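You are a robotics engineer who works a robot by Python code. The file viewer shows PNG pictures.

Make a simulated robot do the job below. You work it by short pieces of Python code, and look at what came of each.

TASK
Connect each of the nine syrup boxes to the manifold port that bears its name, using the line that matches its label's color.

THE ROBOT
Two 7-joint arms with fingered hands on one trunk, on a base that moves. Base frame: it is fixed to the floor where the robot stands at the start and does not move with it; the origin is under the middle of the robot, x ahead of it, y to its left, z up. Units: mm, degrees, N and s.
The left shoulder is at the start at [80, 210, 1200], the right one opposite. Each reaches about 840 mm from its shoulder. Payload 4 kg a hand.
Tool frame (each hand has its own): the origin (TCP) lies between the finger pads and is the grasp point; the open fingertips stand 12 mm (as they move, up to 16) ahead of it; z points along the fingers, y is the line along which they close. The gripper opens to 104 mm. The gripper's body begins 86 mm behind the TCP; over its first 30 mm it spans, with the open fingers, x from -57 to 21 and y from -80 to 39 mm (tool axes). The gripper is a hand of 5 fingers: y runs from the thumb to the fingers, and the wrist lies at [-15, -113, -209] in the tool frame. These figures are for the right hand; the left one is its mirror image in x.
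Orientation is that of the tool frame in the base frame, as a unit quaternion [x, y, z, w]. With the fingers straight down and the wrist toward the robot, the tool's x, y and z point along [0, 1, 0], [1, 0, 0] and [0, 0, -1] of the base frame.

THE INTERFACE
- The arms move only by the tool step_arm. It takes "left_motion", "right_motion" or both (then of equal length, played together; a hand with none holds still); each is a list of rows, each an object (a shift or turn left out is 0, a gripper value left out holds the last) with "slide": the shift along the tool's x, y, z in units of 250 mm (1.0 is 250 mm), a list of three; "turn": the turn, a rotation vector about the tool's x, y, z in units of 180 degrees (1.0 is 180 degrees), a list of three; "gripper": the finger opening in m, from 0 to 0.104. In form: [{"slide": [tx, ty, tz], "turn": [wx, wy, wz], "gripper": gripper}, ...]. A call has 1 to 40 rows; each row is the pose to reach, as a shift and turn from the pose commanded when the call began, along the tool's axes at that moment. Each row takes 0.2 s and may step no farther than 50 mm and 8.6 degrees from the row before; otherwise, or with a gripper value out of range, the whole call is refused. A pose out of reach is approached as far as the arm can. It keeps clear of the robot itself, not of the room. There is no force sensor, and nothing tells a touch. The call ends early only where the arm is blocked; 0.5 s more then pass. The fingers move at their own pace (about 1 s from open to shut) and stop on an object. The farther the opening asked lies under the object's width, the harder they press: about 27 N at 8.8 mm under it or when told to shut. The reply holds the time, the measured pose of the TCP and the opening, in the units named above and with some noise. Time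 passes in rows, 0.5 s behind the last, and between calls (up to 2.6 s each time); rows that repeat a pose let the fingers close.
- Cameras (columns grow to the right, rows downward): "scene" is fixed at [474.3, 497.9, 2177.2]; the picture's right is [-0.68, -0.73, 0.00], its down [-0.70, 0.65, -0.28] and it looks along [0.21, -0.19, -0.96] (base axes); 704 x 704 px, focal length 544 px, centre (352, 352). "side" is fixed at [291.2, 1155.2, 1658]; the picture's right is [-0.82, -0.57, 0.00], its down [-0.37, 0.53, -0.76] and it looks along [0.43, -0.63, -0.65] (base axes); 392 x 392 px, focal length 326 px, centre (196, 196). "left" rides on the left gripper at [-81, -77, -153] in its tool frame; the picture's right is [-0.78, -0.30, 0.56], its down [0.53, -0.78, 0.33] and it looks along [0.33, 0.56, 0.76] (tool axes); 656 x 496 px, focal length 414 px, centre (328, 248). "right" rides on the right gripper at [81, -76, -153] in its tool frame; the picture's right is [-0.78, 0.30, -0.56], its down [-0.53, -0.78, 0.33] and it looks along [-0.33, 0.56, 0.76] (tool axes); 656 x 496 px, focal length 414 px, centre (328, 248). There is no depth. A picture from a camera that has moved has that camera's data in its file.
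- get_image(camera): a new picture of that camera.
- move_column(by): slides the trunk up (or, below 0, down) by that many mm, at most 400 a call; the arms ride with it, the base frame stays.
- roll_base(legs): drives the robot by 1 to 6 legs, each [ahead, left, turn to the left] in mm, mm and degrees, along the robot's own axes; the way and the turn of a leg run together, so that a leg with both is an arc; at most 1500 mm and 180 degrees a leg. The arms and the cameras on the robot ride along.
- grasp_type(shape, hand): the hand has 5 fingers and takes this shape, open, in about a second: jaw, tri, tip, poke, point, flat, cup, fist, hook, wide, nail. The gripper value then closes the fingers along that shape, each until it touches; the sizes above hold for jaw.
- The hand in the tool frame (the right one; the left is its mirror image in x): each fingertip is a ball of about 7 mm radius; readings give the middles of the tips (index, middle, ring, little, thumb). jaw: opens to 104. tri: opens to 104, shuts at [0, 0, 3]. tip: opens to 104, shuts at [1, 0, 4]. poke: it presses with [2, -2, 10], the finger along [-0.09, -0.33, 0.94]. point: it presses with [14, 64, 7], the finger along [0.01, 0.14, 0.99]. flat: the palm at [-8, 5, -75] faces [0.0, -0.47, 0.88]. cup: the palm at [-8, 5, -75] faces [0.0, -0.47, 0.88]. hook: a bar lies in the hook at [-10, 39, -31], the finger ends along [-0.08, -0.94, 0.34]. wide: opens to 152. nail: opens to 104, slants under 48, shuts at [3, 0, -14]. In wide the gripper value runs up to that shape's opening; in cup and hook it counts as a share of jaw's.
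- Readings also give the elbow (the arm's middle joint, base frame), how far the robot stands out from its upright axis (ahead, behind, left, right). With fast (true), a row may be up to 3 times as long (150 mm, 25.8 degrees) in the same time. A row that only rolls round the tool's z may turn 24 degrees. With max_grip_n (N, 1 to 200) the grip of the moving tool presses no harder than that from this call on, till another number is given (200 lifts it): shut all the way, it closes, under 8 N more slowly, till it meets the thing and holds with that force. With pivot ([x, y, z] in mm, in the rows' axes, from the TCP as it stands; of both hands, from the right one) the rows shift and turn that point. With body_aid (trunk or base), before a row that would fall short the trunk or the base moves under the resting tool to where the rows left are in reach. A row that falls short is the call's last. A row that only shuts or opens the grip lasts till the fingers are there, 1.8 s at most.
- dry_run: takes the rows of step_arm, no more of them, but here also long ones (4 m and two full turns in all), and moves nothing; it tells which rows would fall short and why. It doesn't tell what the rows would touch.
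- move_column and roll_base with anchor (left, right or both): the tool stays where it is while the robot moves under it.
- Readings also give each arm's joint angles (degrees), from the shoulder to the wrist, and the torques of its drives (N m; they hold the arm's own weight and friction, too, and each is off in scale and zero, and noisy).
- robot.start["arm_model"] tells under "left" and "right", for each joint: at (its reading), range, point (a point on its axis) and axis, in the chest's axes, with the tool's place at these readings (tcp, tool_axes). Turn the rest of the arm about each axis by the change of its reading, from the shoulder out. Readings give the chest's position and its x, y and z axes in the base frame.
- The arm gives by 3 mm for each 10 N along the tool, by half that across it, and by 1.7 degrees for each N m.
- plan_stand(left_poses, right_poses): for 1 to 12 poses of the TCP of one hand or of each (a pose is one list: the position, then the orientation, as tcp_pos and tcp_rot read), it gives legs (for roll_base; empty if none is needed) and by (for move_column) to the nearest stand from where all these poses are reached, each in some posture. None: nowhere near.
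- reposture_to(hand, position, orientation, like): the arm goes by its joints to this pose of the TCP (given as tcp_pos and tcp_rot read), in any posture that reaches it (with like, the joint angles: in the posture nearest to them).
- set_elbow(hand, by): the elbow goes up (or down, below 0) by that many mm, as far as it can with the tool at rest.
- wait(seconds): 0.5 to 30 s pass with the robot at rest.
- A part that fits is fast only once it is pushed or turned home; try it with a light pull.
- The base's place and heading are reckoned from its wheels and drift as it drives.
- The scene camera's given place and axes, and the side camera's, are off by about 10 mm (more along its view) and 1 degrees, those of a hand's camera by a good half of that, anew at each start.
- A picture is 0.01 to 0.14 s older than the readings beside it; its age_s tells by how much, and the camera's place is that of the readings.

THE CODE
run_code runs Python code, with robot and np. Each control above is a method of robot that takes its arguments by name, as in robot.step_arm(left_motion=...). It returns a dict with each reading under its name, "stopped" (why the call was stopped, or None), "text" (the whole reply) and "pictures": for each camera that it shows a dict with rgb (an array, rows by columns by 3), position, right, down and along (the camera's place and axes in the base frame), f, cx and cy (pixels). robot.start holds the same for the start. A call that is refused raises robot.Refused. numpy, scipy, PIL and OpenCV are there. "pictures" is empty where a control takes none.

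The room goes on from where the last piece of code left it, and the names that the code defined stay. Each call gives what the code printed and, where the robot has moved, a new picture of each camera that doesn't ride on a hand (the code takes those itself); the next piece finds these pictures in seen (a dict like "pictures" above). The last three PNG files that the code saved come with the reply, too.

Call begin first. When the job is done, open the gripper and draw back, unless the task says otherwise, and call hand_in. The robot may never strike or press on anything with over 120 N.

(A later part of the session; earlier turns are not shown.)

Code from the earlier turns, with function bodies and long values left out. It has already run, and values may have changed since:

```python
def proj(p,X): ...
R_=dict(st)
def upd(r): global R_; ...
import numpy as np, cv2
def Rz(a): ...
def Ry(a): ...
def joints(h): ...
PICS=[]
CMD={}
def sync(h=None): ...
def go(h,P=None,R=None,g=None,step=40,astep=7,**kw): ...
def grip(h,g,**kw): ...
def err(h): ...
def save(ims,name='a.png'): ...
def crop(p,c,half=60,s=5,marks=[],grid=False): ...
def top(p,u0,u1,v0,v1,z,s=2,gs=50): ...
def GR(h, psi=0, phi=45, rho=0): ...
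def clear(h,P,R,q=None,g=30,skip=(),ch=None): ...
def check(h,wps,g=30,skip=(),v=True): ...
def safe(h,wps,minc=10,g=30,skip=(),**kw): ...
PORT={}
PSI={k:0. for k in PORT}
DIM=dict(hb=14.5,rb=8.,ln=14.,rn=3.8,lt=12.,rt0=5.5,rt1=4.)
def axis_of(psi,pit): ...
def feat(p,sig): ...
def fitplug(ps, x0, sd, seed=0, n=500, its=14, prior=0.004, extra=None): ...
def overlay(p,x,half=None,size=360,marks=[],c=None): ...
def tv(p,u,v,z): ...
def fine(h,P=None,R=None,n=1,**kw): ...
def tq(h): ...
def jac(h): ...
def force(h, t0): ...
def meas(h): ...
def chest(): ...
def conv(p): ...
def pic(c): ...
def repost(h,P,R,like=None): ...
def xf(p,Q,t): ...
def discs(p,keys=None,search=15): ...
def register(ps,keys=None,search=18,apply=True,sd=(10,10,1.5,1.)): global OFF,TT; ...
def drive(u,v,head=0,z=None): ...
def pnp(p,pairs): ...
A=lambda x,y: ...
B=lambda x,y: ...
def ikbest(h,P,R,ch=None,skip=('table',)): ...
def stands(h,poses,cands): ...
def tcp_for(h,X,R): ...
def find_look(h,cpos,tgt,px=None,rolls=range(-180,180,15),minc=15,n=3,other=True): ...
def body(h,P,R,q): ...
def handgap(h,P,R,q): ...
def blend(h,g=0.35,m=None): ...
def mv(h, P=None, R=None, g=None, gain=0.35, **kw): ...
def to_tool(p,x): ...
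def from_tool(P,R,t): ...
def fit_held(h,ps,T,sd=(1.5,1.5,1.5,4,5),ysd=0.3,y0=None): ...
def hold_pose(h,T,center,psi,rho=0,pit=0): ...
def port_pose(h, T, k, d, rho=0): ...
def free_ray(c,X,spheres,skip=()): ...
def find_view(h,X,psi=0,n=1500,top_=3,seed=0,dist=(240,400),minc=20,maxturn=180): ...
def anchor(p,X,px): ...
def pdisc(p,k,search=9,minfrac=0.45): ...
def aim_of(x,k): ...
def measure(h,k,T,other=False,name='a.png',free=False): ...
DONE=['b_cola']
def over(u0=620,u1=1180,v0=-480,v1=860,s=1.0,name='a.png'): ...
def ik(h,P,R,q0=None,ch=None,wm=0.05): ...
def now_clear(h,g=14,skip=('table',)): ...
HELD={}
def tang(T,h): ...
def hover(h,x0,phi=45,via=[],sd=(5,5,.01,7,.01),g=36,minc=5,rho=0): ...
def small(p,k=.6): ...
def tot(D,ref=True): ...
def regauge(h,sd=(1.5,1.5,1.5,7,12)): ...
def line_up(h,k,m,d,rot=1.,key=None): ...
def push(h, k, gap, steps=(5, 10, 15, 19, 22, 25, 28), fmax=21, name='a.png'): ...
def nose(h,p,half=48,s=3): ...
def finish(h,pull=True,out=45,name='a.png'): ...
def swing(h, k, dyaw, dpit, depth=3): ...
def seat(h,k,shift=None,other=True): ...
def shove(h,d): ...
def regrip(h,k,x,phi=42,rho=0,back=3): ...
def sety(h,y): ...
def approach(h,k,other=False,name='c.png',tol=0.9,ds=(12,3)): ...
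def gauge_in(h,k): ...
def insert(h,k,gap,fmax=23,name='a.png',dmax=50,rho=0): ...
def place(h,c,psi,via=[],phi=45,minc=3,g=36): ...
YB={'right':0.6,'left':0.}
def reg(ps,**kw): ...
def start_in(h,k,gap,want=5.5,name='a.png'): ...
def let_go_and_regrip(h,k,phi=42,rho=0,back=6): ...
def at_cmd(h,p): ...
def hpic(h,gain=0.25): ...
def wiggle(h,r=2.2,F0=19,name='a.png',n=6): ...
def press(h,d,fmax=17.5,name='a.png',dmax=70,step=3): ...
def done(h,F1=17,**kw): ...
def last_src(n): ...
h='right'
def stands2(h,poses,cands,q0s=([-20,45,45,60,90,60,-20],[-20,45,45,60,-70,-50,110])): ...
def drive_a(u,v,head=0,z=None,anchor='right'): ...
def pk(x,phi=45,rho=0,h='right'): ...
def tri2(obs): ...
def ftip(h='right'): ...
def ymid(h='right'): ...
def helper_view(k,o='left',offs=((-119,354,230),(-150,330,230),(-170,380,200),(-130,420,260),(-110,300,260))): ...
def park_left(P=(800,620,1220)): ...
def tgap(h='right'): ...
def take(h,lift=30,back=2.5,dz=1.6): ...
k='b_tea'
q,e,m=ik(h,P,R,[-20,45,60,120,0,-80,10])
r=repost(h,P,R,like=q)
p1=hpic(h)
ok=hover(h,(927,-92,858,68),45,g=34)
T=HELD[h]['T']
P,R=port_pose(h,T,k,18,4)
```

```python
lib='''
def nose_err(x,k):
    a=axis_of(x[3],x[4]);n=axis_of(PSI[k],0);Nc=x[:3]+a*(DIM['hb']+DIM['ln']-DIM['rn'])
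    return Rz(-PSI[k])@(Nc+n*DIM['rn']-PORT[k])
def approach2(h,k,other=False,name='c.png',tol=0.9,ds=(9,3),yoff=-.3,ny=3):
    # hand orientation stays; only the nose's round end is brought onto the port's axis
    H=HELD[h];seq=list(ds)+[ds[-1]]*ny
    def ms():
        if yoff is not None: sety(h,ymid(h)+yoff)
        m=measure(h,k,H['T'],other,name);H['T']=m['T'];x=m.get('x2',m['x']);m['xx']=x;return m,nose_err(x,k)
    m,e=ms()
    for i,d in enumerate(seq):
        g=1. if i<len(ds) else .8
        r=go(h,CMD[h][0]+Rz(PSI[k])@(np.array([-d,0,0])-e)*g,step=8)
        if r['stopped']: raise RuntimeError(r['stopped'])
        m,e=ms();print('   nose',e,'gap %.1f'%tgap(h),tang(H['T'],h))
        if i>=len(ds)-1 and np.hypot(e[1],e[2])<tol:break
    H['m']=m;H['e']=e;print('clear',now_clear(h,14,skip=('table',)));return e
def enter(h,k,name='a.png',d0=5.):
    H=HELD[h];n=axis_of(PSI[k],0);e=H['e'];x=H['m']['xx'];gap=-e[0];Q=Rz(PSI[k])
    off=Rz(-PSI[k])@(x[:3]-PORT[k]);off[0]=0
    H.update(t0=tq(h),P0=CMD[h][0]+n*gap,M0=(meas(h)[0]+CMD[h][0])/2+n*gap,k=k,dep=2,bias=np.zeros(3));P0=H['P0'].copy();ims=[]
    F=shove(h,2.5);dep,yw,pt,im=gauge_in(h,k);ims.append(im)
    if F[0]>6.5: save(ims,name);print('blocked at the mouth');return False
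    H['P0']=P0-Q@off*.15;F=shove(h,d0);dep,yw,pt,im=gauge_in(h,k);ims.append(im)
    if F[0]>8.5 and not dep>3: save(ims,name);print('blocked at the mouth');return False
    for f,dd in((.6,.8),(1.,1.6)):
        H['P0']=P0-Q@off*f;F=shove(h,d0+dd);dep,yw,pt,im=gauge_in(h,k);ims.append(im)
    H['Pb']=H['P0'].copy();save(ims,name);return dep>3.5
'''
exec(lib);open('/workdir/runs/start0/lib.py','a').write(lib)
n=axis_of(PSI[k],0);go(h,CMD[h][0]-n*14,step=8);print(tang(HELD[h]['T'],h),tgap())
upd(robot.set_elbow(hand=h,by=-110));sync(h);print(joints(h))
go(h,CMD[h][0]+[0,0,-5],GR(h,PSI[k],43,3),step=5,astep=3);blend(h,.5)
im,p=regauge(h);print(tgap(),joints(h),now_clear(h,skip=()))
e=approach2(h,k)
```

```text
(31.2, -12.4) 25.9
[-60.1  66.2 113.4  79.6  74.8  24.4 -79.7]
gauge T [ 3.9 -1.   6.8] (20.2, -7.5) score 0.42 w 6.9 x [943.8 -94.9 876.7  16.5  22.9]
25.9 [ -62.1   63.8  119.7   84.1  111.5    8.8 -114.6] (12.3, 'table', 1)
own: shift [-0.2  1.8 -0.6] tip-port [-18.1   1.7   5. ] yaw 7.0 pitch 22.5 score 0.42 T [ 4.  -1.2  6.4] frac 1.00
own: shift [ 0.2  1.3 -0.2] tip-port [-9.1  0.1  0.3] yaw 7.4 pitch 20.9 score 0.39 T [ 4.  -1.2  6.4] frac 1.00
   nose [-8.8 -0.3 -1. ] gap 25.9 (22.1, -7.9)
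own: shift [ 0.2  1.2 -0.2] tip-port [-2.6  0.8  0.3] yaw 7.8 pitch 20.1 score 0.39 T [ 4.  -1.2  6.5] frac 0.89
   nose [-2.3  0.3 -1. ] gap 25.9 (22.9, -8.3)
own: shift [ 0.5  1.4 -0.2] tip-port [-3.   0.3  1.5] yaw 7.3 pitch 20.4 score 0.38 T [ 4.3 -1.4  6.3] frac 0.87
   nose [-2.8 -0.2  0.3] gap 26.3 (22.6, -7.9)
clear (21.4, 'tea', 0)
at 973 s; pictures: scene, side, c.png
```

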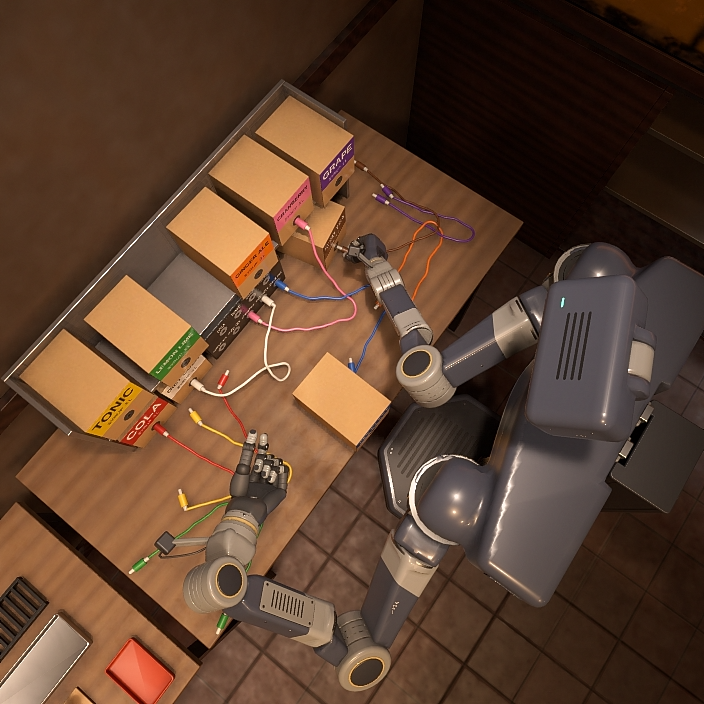

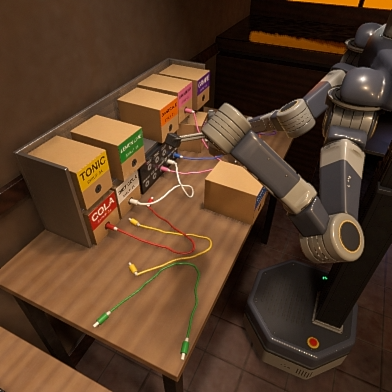

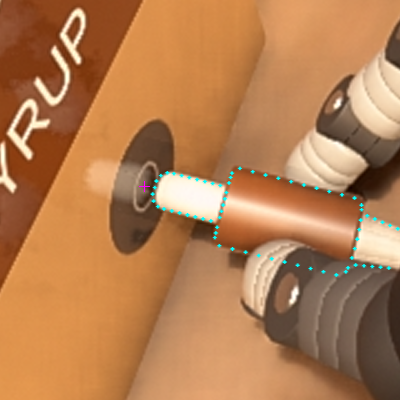

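```python
ok=enter(h,k,d0=4.6);print(ok,tgap(),tang(HELD[h]['T'],h))
```

```text
cmd 2.5 adv -0.1 F [ 7.3  0.6 -1.4]
      depth -1.6 (off 0.4 px) yaw 6.6 pitch 19.6 s 0.36 T [ 2.  -1.4  5.5]
blocked at the mouth
False 23.5 (23.1, -7.2)
at 977 s; pictures: scene, side, a.png
```

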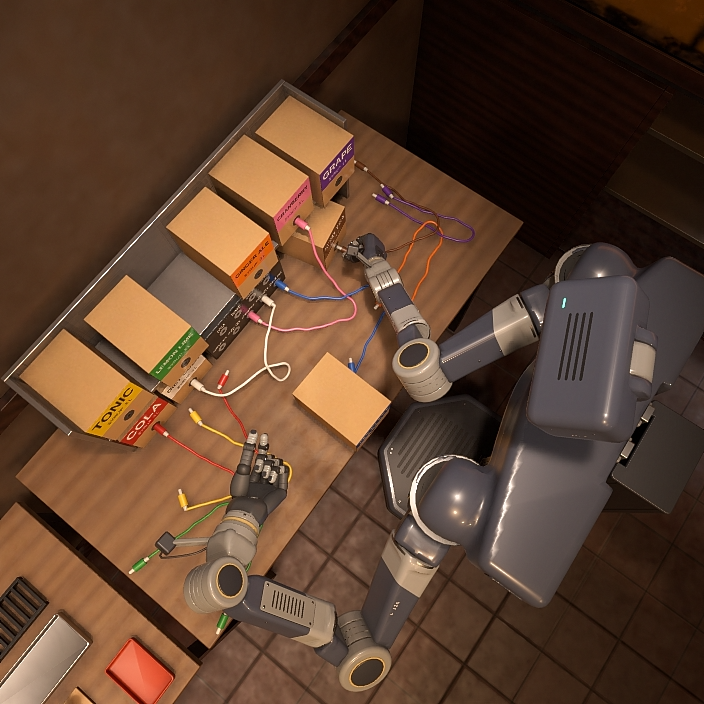

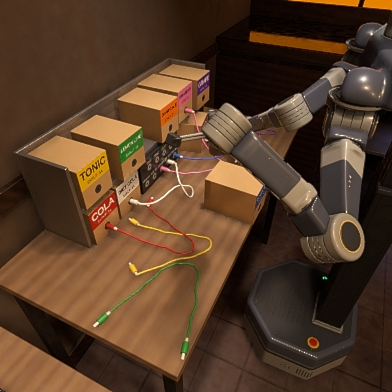

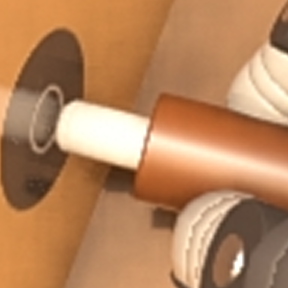

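```python
shove(h,-4);blend(h,.3)
oth=helper_view(k,offs=((-170,300,150),(-200,330,170),(-150,330,230),(-220,300,200),(-170,380,200)));print(oth)
sety(h,ymid()-.3);m=measure(h,k,HELD[h]['T'],other=oth,name='c.png');print(nose_err(m['x'],k),nose_err(m.get('x2',m['x']),k),tgap())
```

```text
cmd -4 adv -4.1 F [-0.4  0.3  0.4]
no helper view
False
own: shift [0.9 1.3 0.1] tip-port [-5.1  0.2 -3.1] yaw 4.9 pitch 12.2 score 0.39 T [ 1.7 -1.9  5.8] frac 0.96
[-5.  -0.1 -3.9] [-5.  -0.1 -3.9] 24.1
at 980 s; pictures: scene, side, c.png
```

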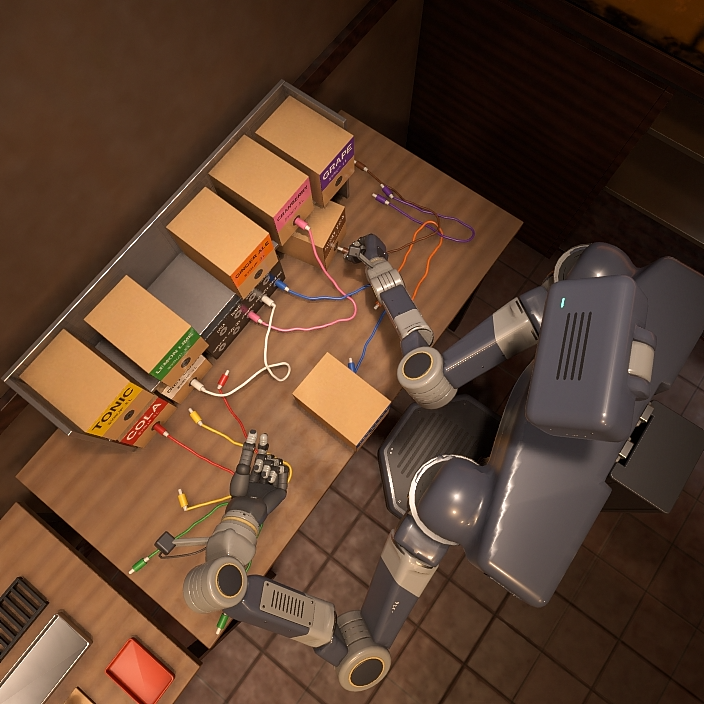

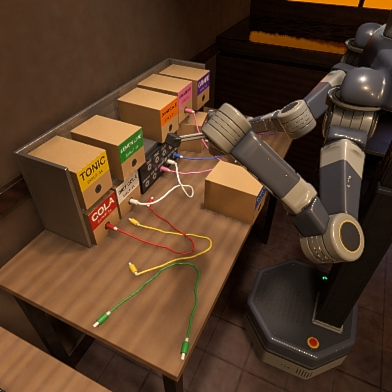

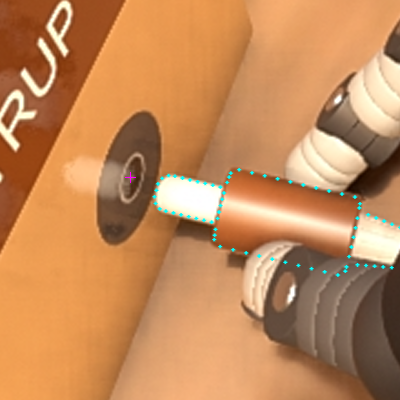

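```python
print(meas('left')[0],joints('left'),R_['right_elbow'])
V=find_view('left',PORT[k]-n*8,PSI[k],top_=6,n=2500,dist=(280,520))
for v in V: print(v[0],check('left',[(v[0]+[-10,60,70],v[1]),v],v=False))
```

```text
[ 752.9  420.6 1263.1] [  91.5   69.4  -51.    98.3  125.8 -101.1  141.8] [555.7, 243.6, 1182.3]
at 980 s; pictures: none, as the robot has not moved
```

```python
lib='''
def touch_err(h,k,p,T):
    # the nose touches the port's face: where its round end's centre lies on that face
    n=axis_of(PSI[k],0);d=pdisc(p,k,search=6,minfrac=.3)
    if d is None: return None
    q,t=anchor(p,PORT[k],d['px']);x,s,T2=fit_held(h,[q],T,sd=(2,1.2,1.2,5,8));a=axis_of(x[3],x[4]);Nc=x[:3]+a*(DIM['hb']+DIM['ln']-DIM['rn'])
    c=q['position'];r=Nc-c;tt=((PORT[k]-n*DIM['rn'])-c)@n/(r@n);X=c+r*tt
    o=Rz(-PSI[k]);print('touch: fit',o@(Nc-PORT[k]),'on face',o@(X-PORT[k]),'cam',o@(c-PORT[k]),'pitch %.1f'%x[4]);return o@(X-PORT[k])
'''
exec(lib);open('/workdir/runs/start0/lib.py','a').write(lib)
rp=[p for p in PICS[-6:] if p['cam']=='right']
print(touch_err(h,k,rp[-2],HELD[h]['T']))
p=rp[-1];save([crop(rp[-2],proj(rp[-2],PORT[k]-n*8),40,8),crop(p,proj(p,PORT[k]-n*8),40,8)])
```

```text
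touch: fit [-5.3 -0.7 -2. ] on face [-3.7 -2.2 -5.8] cam [-78.8  64.6 168.8] pitch 13.6
[-3.7 -2.2 -5.8]
at 980 s; pictures: a.png
```

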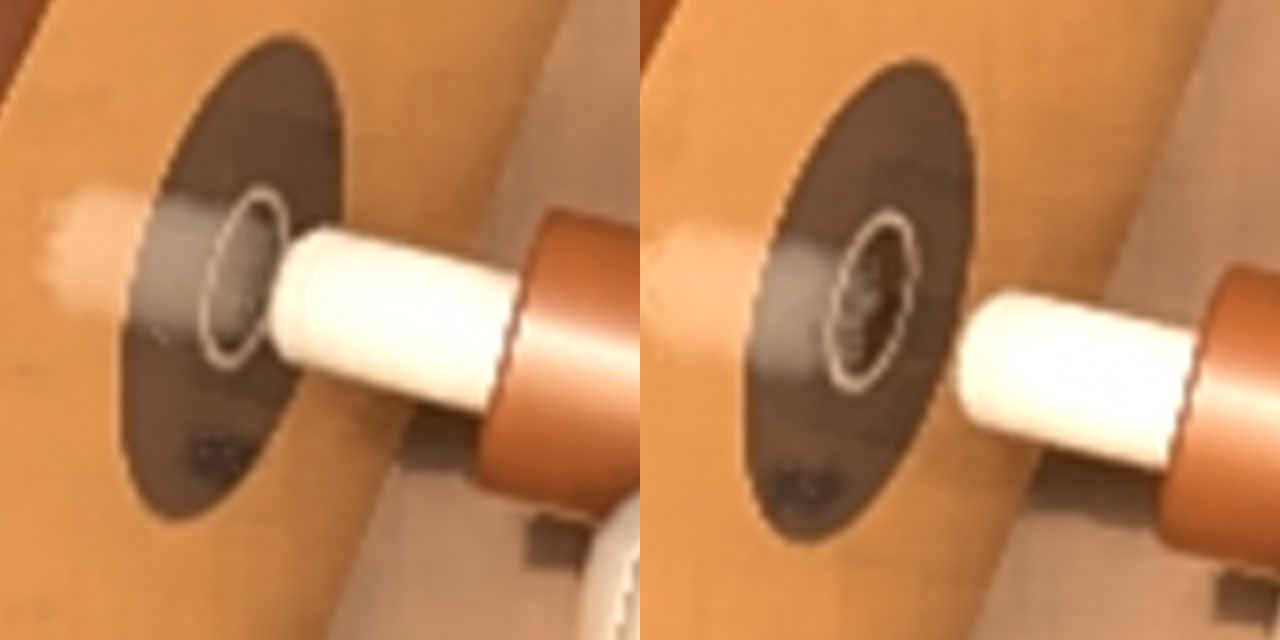

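```python
go(h,CMD[h][0]+Rz(PSI[k])@np.array([1.,1.0,5.2]),step=6)
H=HELD[h];sety(h,ymid()+.2);m=measure(h,k,H['T'],name='c.png');m['xx']=m['x'];H['T']=m['T'];H['m']=m;H['e']=nose_err(m['x'],k);print(H['e'],tgap(),ymid())
ok=enter(h,k,d0=4.8);print(ok,tgap(),tang(HELD[h]['T'],h))
if not ok: touch_err(h,k,PICS[-1],H['T'])
```

```text
own: shift [0.9 0.6 0.3] tip-port [-4.4  0.9  2. ] yaw 6.5 pitch 13.2 score 0.38 T [ 1.4 -1.5  6.2] frac 0.88
[-4.3  0.5  1.2] 24.9 -1.6499999999999995
cmd 2.5 adv 1.8 F [ 5.4  1.  -1.4]
      depth 1.4 (off 0.5 px) yaw 4.0 pitch 10.5 s 0.34 T [ 0.7 -1.4  5.4]
cmd 4.8 adv 2.5 F [ 6.2  0.3 -1.4]
      depth 1.6 (off 0.5 px) yaw 7.0 pitch 9.0 s 0.35 T [ 0.8 -0.9  4.5]
cmd 5.6 adv 3.1 F [ 6.1  1.5 -0.5]
      depth 2.1 (off 0.5 px) yaw 7.2 pitch 8.9 s 0.33 T [ 1.  -1.   4.1]
cmd 6.4 adv 1.9 F [ 6.6  1.5 -0.3]
      depth 2.6 (off 0.8 px) yaw 7.6 pitch 8.8 s 0.32 T [ 1.2 -1.1  3.9]
False 24.0 (34.0, -8.2)
at 987 s; pictures: scene, side, c.png, a.png
```

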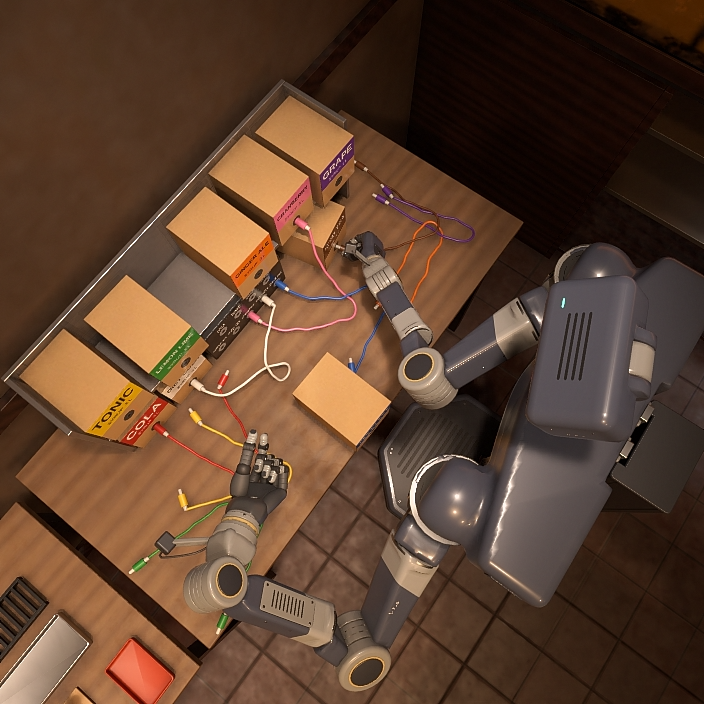

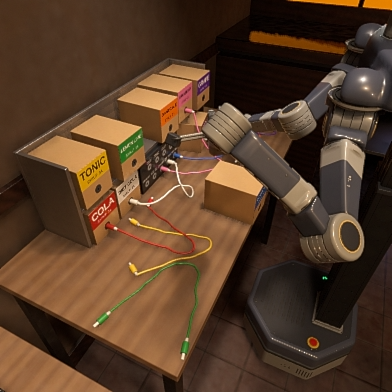

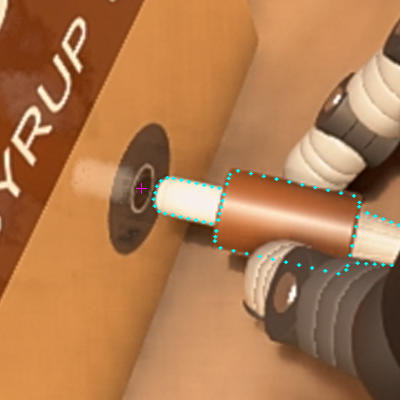

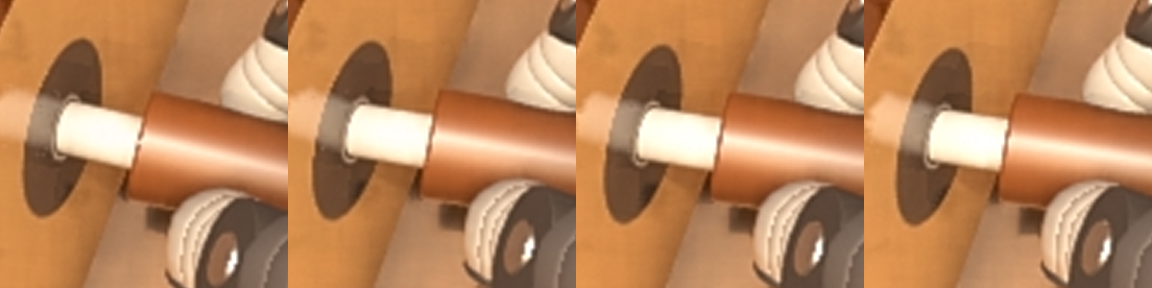

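```python
lib='''
def straighten(h,k,n_=5,name='a.png',F0=6.,gain=.33):
    H=HELD[h];Q=Rz(PSI[k]);x=H['x'];yw,pt=x[3]-PSI[k],x[4];ims=[];d=H['d']
    for i in range(n_):
        H['Pb']=H['Pb']+Q@np.array([0,np.clip(yw*gain,-2.5,2.5),np.clip(pt*gain*.8,-2.5,2.5)]);H['P0']=H['Pb']+H['bias']
        d+=np.clip((F0-H['F'][0])/2.3,-1.5,2);F=shove(h,round(d,1));dep,yw,pt,im=gauge_in(h,k);ims.append(im)
        if abs(yw)<2.5 and abs(pt)<3.5 and dep>4: break
    save(ims,name);return dep,yw,pt
'''
exec(lib);open('/workdir/runs/start0/lib.py','a').write(lib)
print(straighten(h,k,4),tgap())
```

```text
cmd 6.1 adv 2.1 F [5.9 1.  0.7]
      depth 5.1 (off 0.5 px) yaw 5.9 pitch 10.4 s 0.30 T [ 2.3 -1.2  4.4]
cmd 6.2 adv 3.7 F [2.9 3.4 4.8]
      depth 7.1 (off 0.4 px) yaw 4.7 pitch 10.2 s 0.30 T [ 2.6 -1.1  5.1]
cmd 7.5 adv 3.1 F [3.9 4.8 5.9]
      depth 8.1 (off 0.3 px) yaw 4.1 pitch 10.1 s 0.29 T [ 2.6 -0.7  5.6]
cmd 8.4 adv 4.3 F [5.7 4.9 6. ]
      depth 8.6 (off 0.7 px) yaw 5.5 pitch 9.1 s 0.25 T [ 2.1 -0.2  4.2]
(np.float64(8.649999999999999), np.float64(5.473447113145095), np.float64(9.092041247195931)) 23.9
at 990 s; pictures: scene, side, a.png
```

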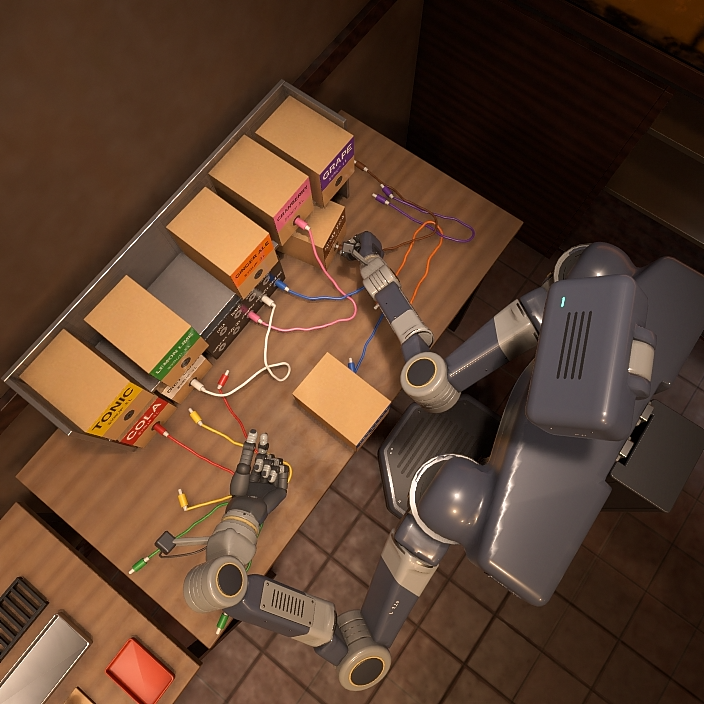

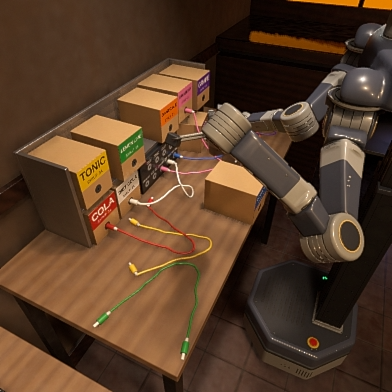

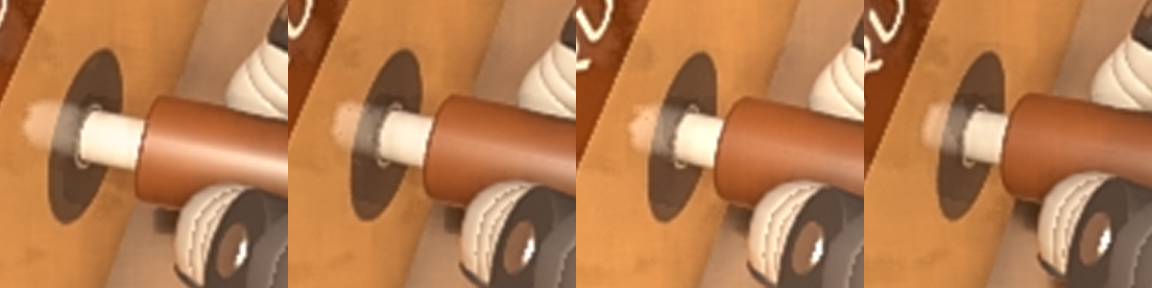

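```python
lib='''
def fpress(h,k,ds,name='a.png',fmax=20,kf=.55,want=(0.5,0.)):
    H=HELD[h];Q=Rz(PSI[k]);ims=[];home=False
    for dd in ds:
        F=H['F'];H['Pb']=H['Pb']-Q@np.array([0,np.clip((F[1]-want[0])*kf,-3,3),np.clip((F[2]-want[1]+.15*F[0])*kf,-3,3)]);H['P0']=H['Pb']+H['bias']
        F=shove(h,round(H['d']+dd,1));dep,yw,pt,im=gauge_in(h,k);ims.append(im)
        if dep>12.6: home=True;break
        if F[0]>fmax:break
    save(ims[-6:],name);return home
'''
exec(lib);open('/workdir/runs/start0/lib.py','a').write(lib)
home=fpress(h,k,[0,1.5,2.5,2.5,2.5,2.5],fmax=17);print(home,tgap())
```

```text
cmd 8.4 adv 4.5 F [5.5 2.4 1.7]
      depth 8.4 (off 0.8 px) yaw 5.9 pitch 9.3 s 0.27 T [ 2.3 -0.2  4.3]
cmd 9.9 adv 6.0 F [6.6 0.5 0.8]
      depth 9.9 (off 1.0 px) yaw 7.4 pitch 8.9 s 0.27 T [ 2.3 -0.1  4.2]
cmd 12.4 adv 7.6 F [10.  -0.2 -1.9]
      depth 9.6 (off 0.8 px) yaw 7.9 pitch 9.4 s 0.27 T [ 2.  -0.1  3.8]
cmd 14.9 adv 7.8 F [11.6  1.  -0.6]
      depth 9.6 (off 0.7 px) yaw 8.3 pitch 9.8 s 0.27 T [ 1.7 -0.   3.5]
cmd 17.4 adv 8.4 F [15.   1.  -1.2]
      depth 9.9 (off 0.7 px) yaw 8.5 pitch 8.9 s 0.27 T [1.4 0.1 3.3]
cmd 19.9 adv 9.0 F [17.5  0.6 -2.7]
      depth 9.6 (off 1.0 px) yaw 7.9 pitch 8.9 s 0.27 T [0.7 0.1 3.1]
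False 22.9
at 993 s; pictures: scene, side, a.png
```

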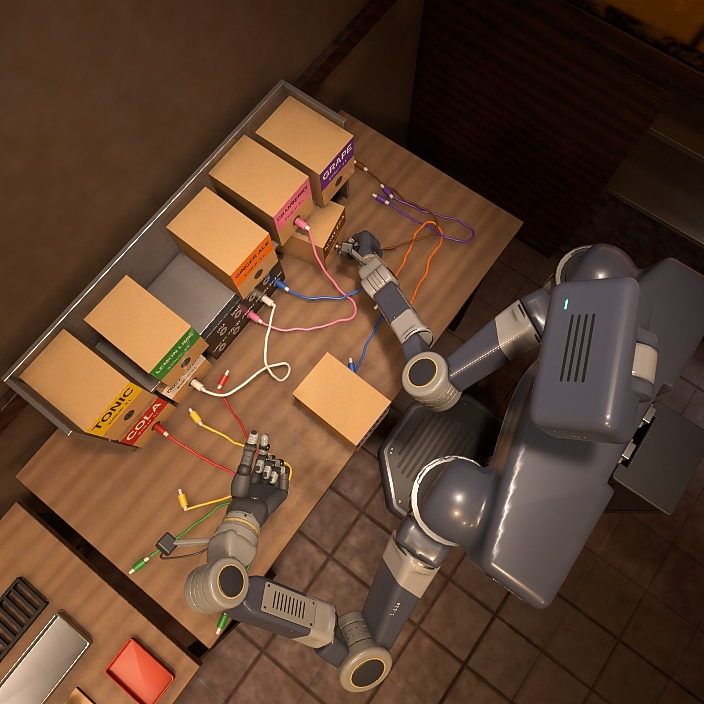

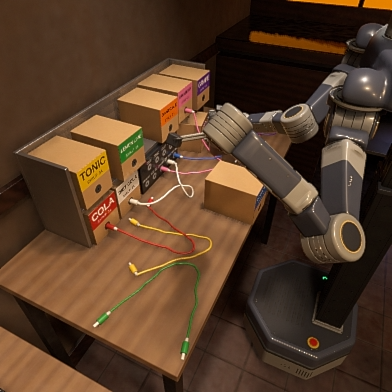

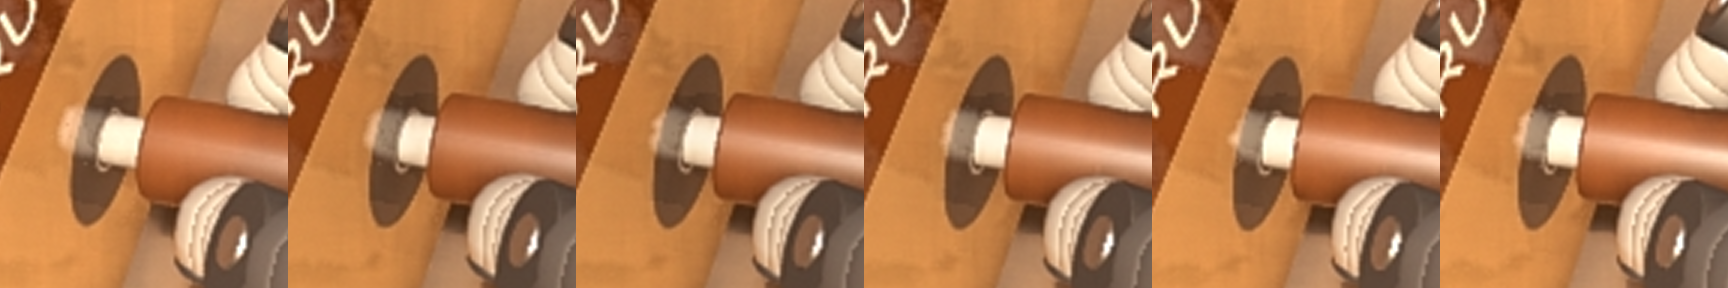

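```python
F=shove(h,H['d']-5.5);p=pic(h)
old=[q for q in PICS if q['cam']=='right' and abs(q['position'][2]-1180)<6 and abs(q['position'][1]+120)<10][-1]
save([top(old,940,1060,-180,0,850,s=3.5,gs=20),top(old,940,1060,-180,0,982,s=3.5,gs=20)],'a.png')
save([top(p,940,1060,-180,0,850,s=3.5,gs=20),top(p,940,1060,-180,0,982,s=3.5,gs=20)],'b.png');save([p['rgb']],'c.png')
```

```text
cmd 14.399999999999999 adv 8.4 F [11.6  1.5 -0.2]
at 994 s; pictures: scene, side, a.png, b.png, c.png
```

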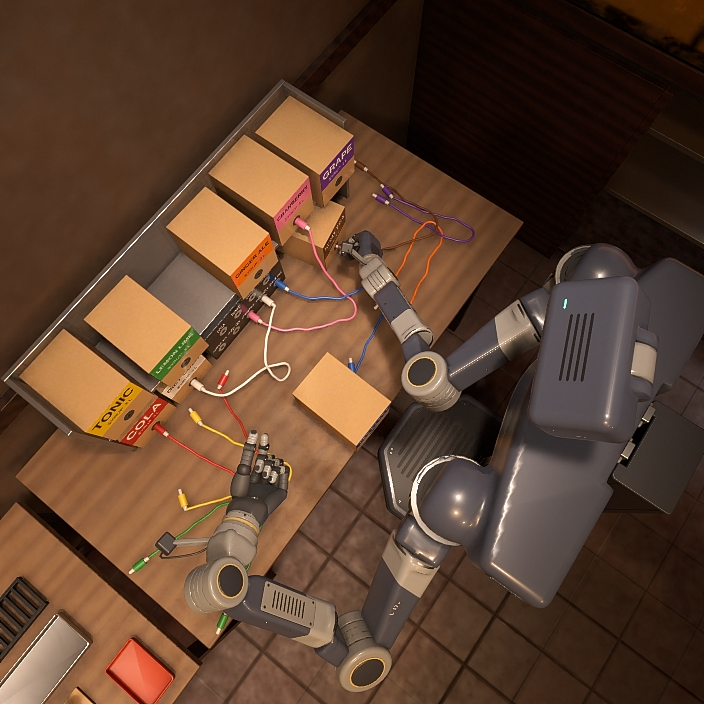

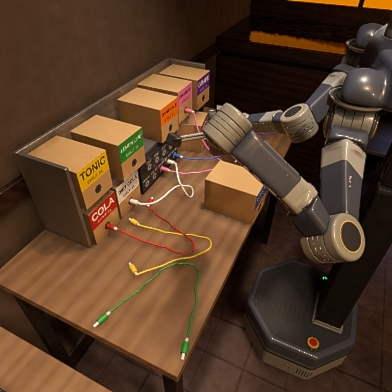

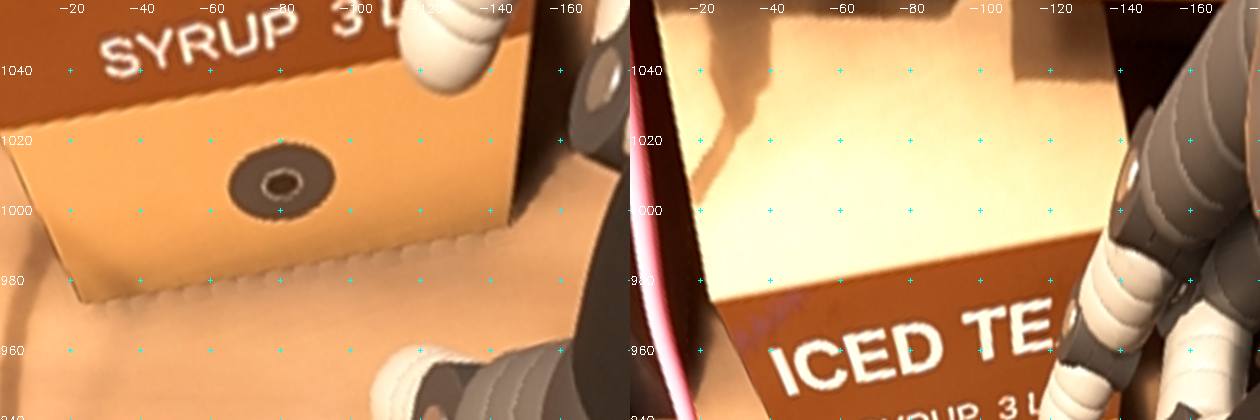

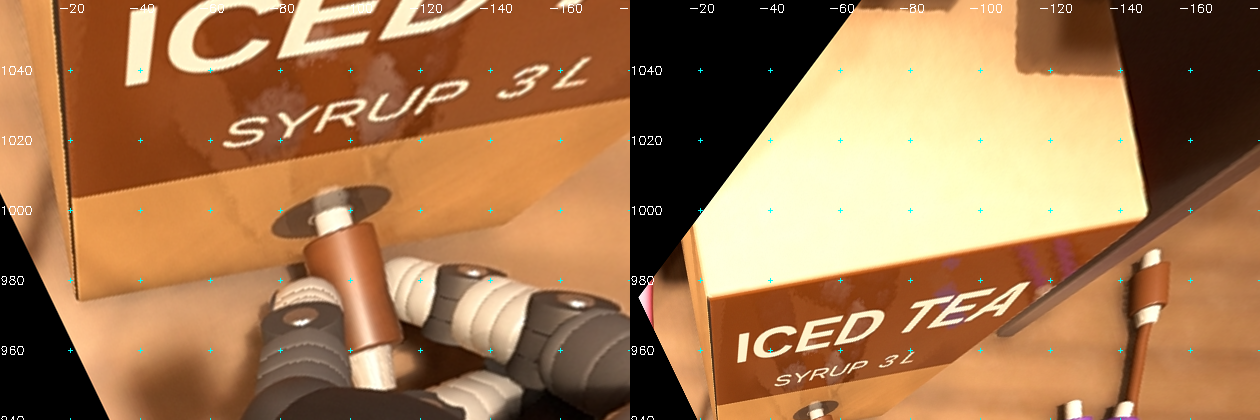

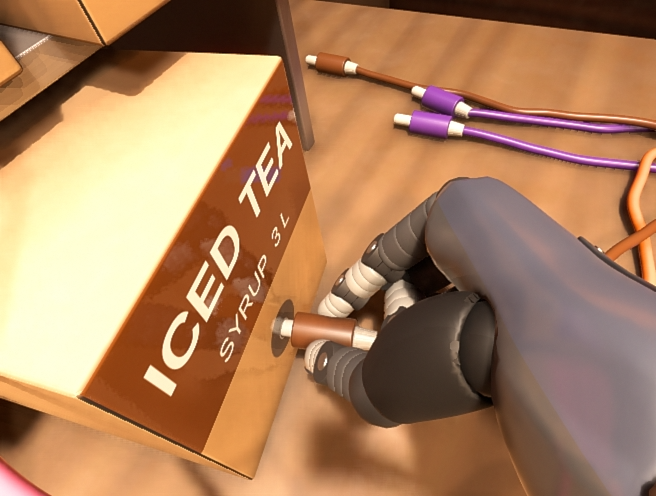

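```python
lib='''
def turn_in(h,k,dyaw,dpit=0):
    # turn the hand about the port's mouth; the press line follows
    H=HELD[h];n=axis_of(PSI[k],0);Q=Rz(PSI[k])@Rz(dyaw)@Ry(-dpit)@Rz(-PSI[k]);c=PORT[k]+n*3;P,R=CMD[h];Pm=meas(h)[0]
    dP=c+Q@(Pm-c)-Pm;go(h,P+dP,Q@R,step=3,astep=2);H['Pb']=H['Pb']+dP;H['P0']=H['P0']+dP
'''
exec(lib);open('/workdir/runs/start0/lib.py','a').write(lib)
F=shove(h,H['d']-4);turn_in(h,k,-5,-2);F=shove(h,H['d']);dep,yw,pt,im=gauge_in(h,k);print(tgap());save([im],'c.png')
home=press(h,H['d']+3,fmax=19);print(tgap())
```

```text
cmd 10.399999999999999 adv 6.8 F [4.6 2.8 0.3]
cmd 10.399999999999999 adv 7.7 F [3.6 1.8 1.5]
      depth 10.4 (off 0.3 px) yaw 2.5 pitch 7.3 s 0.27 T [2.1 0.1 4.2]
23.6
cmd 13.4 adv 9.5 F [10.3  0.   0.1]
      depth 10.6 (off 0.2 px) yaw 3.2 pitch 7.6 s 0.26 T [1.9 0.2 4. ]
cmd 16.4 adv 9.8 F [9.1 4.6 2.3]
      depth 11.4 (off 0.3 px) yaw 2.9 pitch 6.9 s 0.25 T [1.6 0.4 3.7]
cmd 19.4 adv 11.0 F [14.2  3.2  1.8]
      depth 11.9 (off 0.2 px) yaw 2.7 pitch 5.9 s 0.24 T [1.2 0.4 3.3]
cmd 22.4 adv 13.6 F [11.8  5.4  4. ]
      depth 15.9 (off 0.5 px) yaw 3.4 pitch 2.3 s 0.20 T [2.2 0.5 3. ]
HOME bias [-0.7  4.1  3.6]
24.1
at 998 s; pictures: scene, side, c.png, a.png
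```

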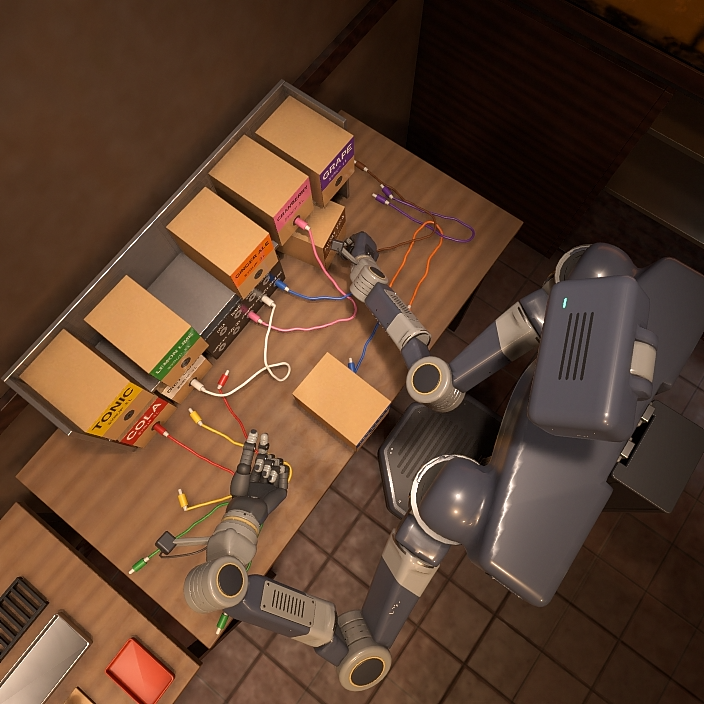

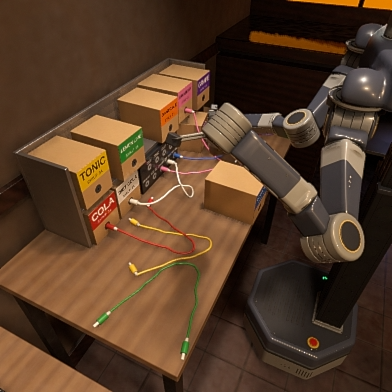

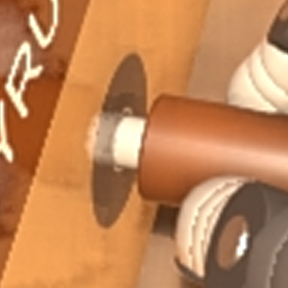

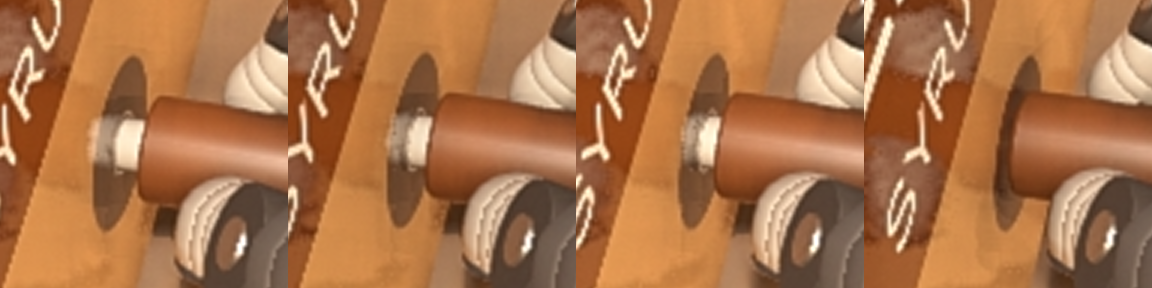

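```python
done(h,F1=15,name='b.png');print(DONE)
safe(h,[(CMD[h][0]+[-25,-20,70],CMD[h][1]),(np.array([930,-260,1010.]),GR(h,20,45,8))],step=25,minc=12);blend(h,.6)
p=hpic(h);save([small(p,.8),top(p,960,1160,-420,-220,858,s=2)],'a.png');print(joints(h))
```

```text
cmd 23.8 adv 14.9 F [14.9  2.5  1.4]
      depth 16.1 (off 0.2 px) yaw 1.8 pitch 1.1 s 0.21 T [1.8 0.4 1.9]
eased [3.3 4.4 3.4] adv 13.7
pull [-4.1  4.8  5. ] adv 11.3
['b_cola', 'm_cran', 'b_cran', 'b_diet', 'm_diet', 'm_sour', 'b_tea']
check right clear (55.5, 'tea', 0, array([918. , -97.3, 958.2])) margin 0 ikerr 0.0 qend [ -31.8   47.3   82.9  100.9  164.    63.7 -156.8]
[ -32.6   49.6   85.7  101.6  163.8   63.4 -160.1]
at 1006 s; pictures: scene, side, b.png, a.png
```

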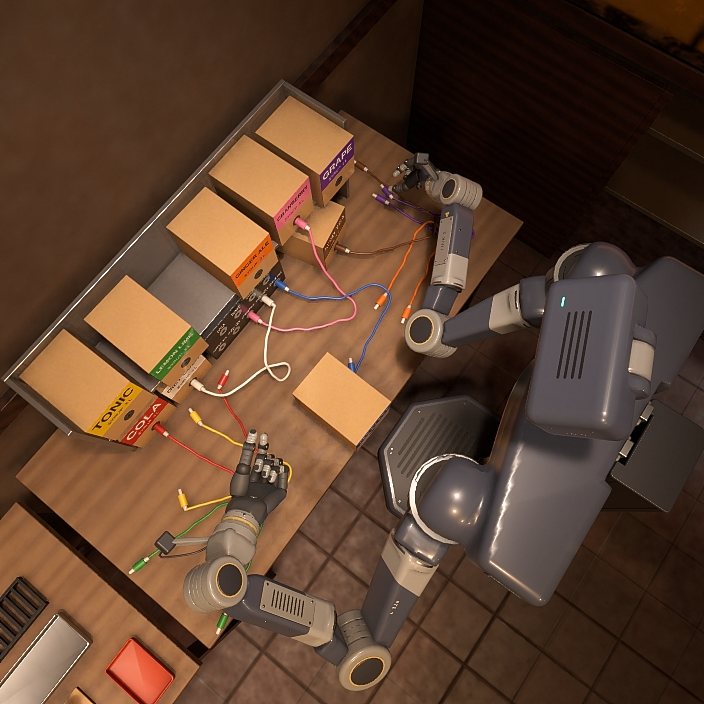

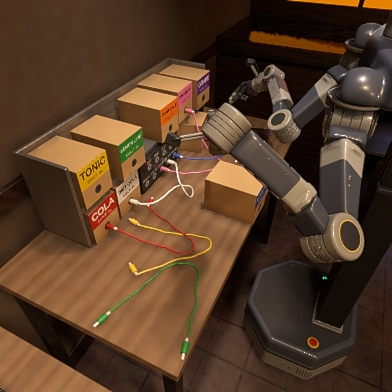

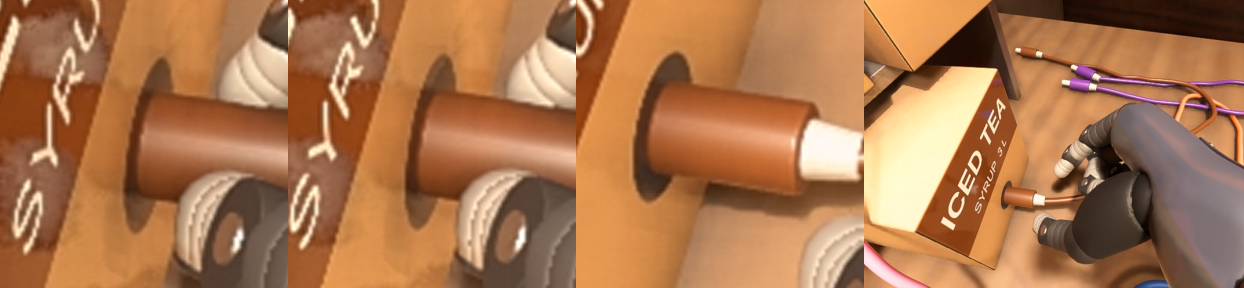

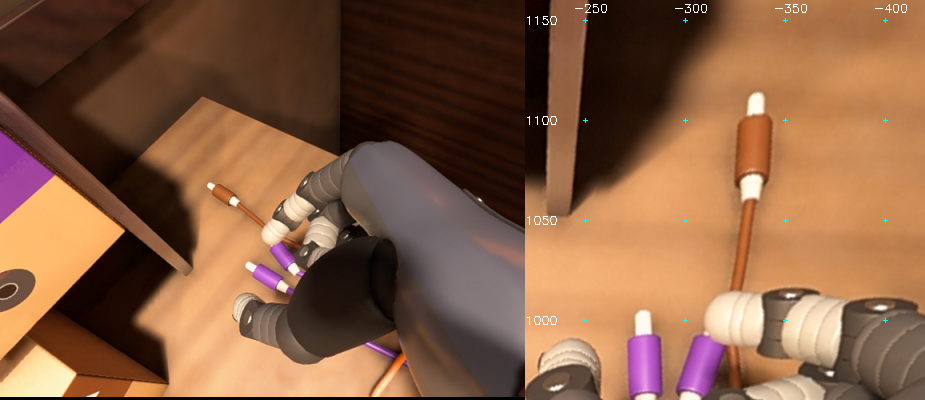

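```python
lib='''
def hover(h,x0,phi=45,via=[],sd=(5,5,.01,7,.01),g=36,minc=5,rho=0,dpsi=0):
    x0=np.array(list(x0)+[0]*(5-len(x0)),float);R=GR(h,x0[3]+dpsi,phi,rho);P=tcp_for(h,x0[:3],R)
    if R_[h+'_shape']!='tip': upd(robot.grasp_type(shape='tip',hand=h))
    if abs(R_[h+'_gripper_width']-g)>4: grip(h,g)
    a=axis_of(x0[3],0)
    safe(h,list(via)+[(P-a*22+[0,0,42],R)],minc=minc,g=g);blend(h,.7)
    p1=hpic(h);x1,s1=fitplug([p1],x0,sd);R=GR(h,x1[3]+dpsi,phi,rho)
    if s1<.2 or abs(x1[3]-x0[3])>25: save([overlay(p1,x1,size=300),small(p1)]);print('first fit',x1,s1);HELD[h]=dict(x=x1,ok=False);return False
    safe(h,[(tcp_for(h,x1[:3],R)-a*6+[0,0,20],R)],minc=min(minc,4),g=g,step=15);blend(h,.35)
    p2=hpic(h);x2,s2=fitplug([p2],x1,(2.5,2.5,sd[2],4,sd[4]))
    print('hover',x1,round(s1,2),x2,round(s2,2),'clear',now_clear(h,g))
    HELD[h]=dict(x=(x1*.35+x2*.65),phi=phi,rho=rho,dpsi=dpsi,ok=min(s1,s2)>0.22 and np.linalg.norm((x1-x2)[:2])<3.5 and abs(x1[3]-x2[3])<6,ims=[overlay(p1,x1,size=300),overlay(p2,x2,size=300)],p=p2)
    save(HELD[h]['ims']+[cv2.resize(p2['rgb'],None,fx=.6,fy=.6,interpolation=cv2.INTER_AREA)]);return HELD[h]['ok']
def take(h,lift=30,back=2.5,dz=0.8):
    H=HELD[h];xg=H['x'];dp=H.get('dpsi',0);R=GR(h,xg[3]+dp,H['phi'],H['rho']);P=tcp_for(h,xg[:3]-axis_of(xg[3],0)*back,R)+[0,0,dz]
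    mv(h,P+[0,0,7],R,step=8);t0=tq(h);go(h,P,R,step=4);F=force(h,t0);print('down',err(h)[0],F)
    if F[2]<-10: go(h,P+[0,0,15],R);raise RuntimeError('contact on the way down')
    for i in range(3):
        grip(h,0);g=tgap(h);print('shut gap %.1f'%g,ftip(h));j=0
        while g>=27.5 and j<6:
            P=P+[0,0,.5];go(h,P,R);g=tgap(h);j+=1;print('   up, gap %.1f'%g)
        if 23.4<g<27.5: break
        if i==2: raise RuntimeError('no good pinch')
        grip(h,28);P=P+[0,0,.8 if g>=27.5 else -1.5];go(h,P,R)
    pb=pic(h);xb,s=fitplug([pb],xg+[0,0,0,dp*.7,0],(2,2,.01,4+abs(dp)*.4,2));T=to_tool(pb,xb)
    mv(h,P+[0,0,lift],R,step=10);y=ymid(h)*.75+(T[0][1]-YB[h])*.25-.2;print('y raw %.1f tips %.1f gap %.1f'%(T[0][1],ymid(h),tgap(h)),ftip(h))
    T=(np.array([T[0][0],y,T[0][2]]),T[1]);pc=hpic(h);xc,s,T=fit_held(h,[pc],T,sd=(1.5,1.5,1.5,5+abs(dp)*.3,6))
    print('held T',T[0],tang(T,h),'score',round(s,2))
    H['T']=T;H['y']=y;save(H['ims'][1:]+[overlay(pb,xb,size=300),overlay(pc,xc,size=300),small(pc)])
    ft=R_[h+'_fingertips']
    if tgap(h)<22 or abs(ft[0][0]-ft[4][0])>7 or s<0.18: raise RuntimeError('doubtful grip')
    return s
def unflip(h,P,R):
    q=joints(h)
    if q[5]<0: return
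    safe(h,[(np.array(P,float),R)],minc=20);blend(h,.5);q=joints(h).copy();q[4]+=-180*np.sign(q[4]);q[5]*=-1;q[6]+=-180*np.sign(q[6])
    r=repost(h,P,R,like=q);print('unflip',r['stopped'],joints(h))
'''
exec(lib);open('/workdir/runs/start0/lib.py','a').write(lib)
unflip(h,(810,-280,1130),GR(h,15,45,8))
upd(robot.move_column(by=-50.));sync()
for dp,rho in((12,3),(18,0),(12,8)):
    R=GR(h,-5+dp,45,rho);P=tcp_for(h,(1086,-334,858),R);q,e_,m_=ik(h,P,R);print(dp,rho,np.round(q),e_,m_,clear(h,P,R,q,skip=('table',)))
```

```text
check right clear (107.4, 'grape', 0, array([ 905.6, -263.1, 1034. ])) margin 1 ikerr 0.0 qend [ -21.7   51.9   70.4  128.   157.4   96.1 -160.8]
unflip None [-27.   69.7  82.3 128.6 -31.9 -87.5   2.7]
12 3 [ -5.  57.  78.  43. -58. -20.  61.] 0.06534897843252083 41.1701663327685 (7.3, 'wallR', 18)
18 0 [ -5.  59.  87.  44. -41. -17.  31.] 0.040670350717414275 42.19618676117475 (12.2, 'wallR', 18)
12 8 [ -3.  59.  79.  43. -53. -25.  56.] 0.05031305094478387 40.56616911062783 (18.5, 'wallR', 18)
at 1014 s; pictures: scene, side
```

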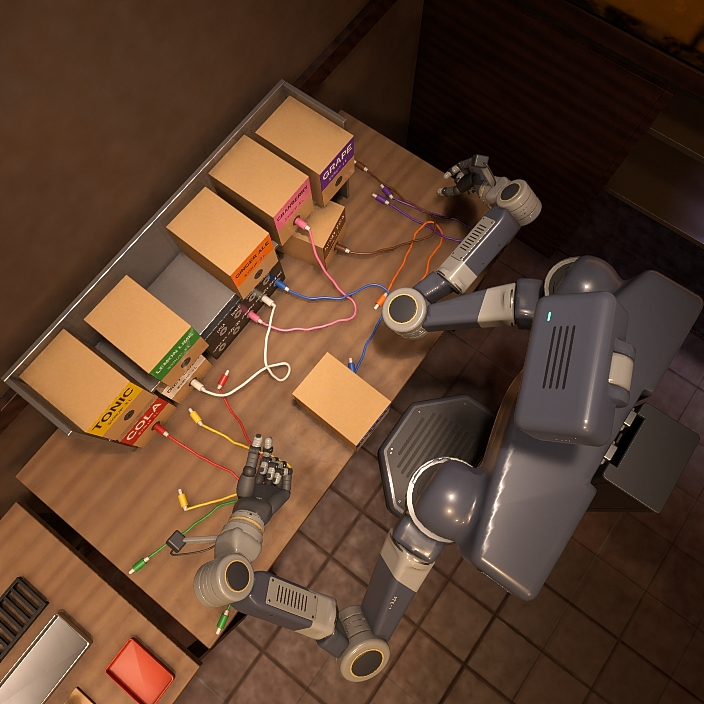

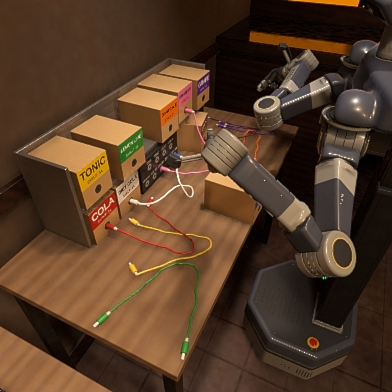

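```python
R=GR(h,9,45,2);P=tcp_for(h,(1086,-334,858),R)
ok=hover(h,(1086,-334,858,-5),45,via=[(P+[-80,-15,110],R)],g=36,rho=2,dpsi=14,minc=6);print(ok,joints(h))
if ok: take(h,lift=22,back=2,dz=0.8);print(now_clear(h))
```

```text
check right clear (24.3, 'grape', 19, array([1061.3, -332.6,  901.4])) margin 26 ikerr 0.0 qend [ -6.4  47.3  55.8  58.  -36.  -35.3  58.9]
check right clear (12.4, 'table', 1, array([1075.1, -333.8,  879.4])) margin 48 ikerr 0.0 qend [ -8.   59.7  83.8  50.4 -43.5 -22.8  38. ]
hover [1083.8 -333.8  858.    -3.2   -0. ] 0.46 [1083.4 -332.8  858.    -3.1    0. ] 0.46 clear (17.2, 'wallR', 18)
True [ -8.8  61.6  88.4  51.3 -43.4 -21.6  33.3]
down [ 0.5 -0.8  0.8] [ 0.8 -0.9 -3.4]
shut gap 24.4 (array([ 2.9, 13. ,  3.4]), array([ -0.9, -11.4,   1.5]), 12.5)
y raw 0.1 tips -0.3 gap 25.5 (array([ 1.5, 12.4,  4. ]), array([ -0.1, -13.1,   2.3]), 14.4)
held T [ 0.6 -0.5  3.6] (41.0, 6.9) score 0.39
(14.2, 'wallR', 18)
at 1022 s; pictures: scene, side, a.png
```

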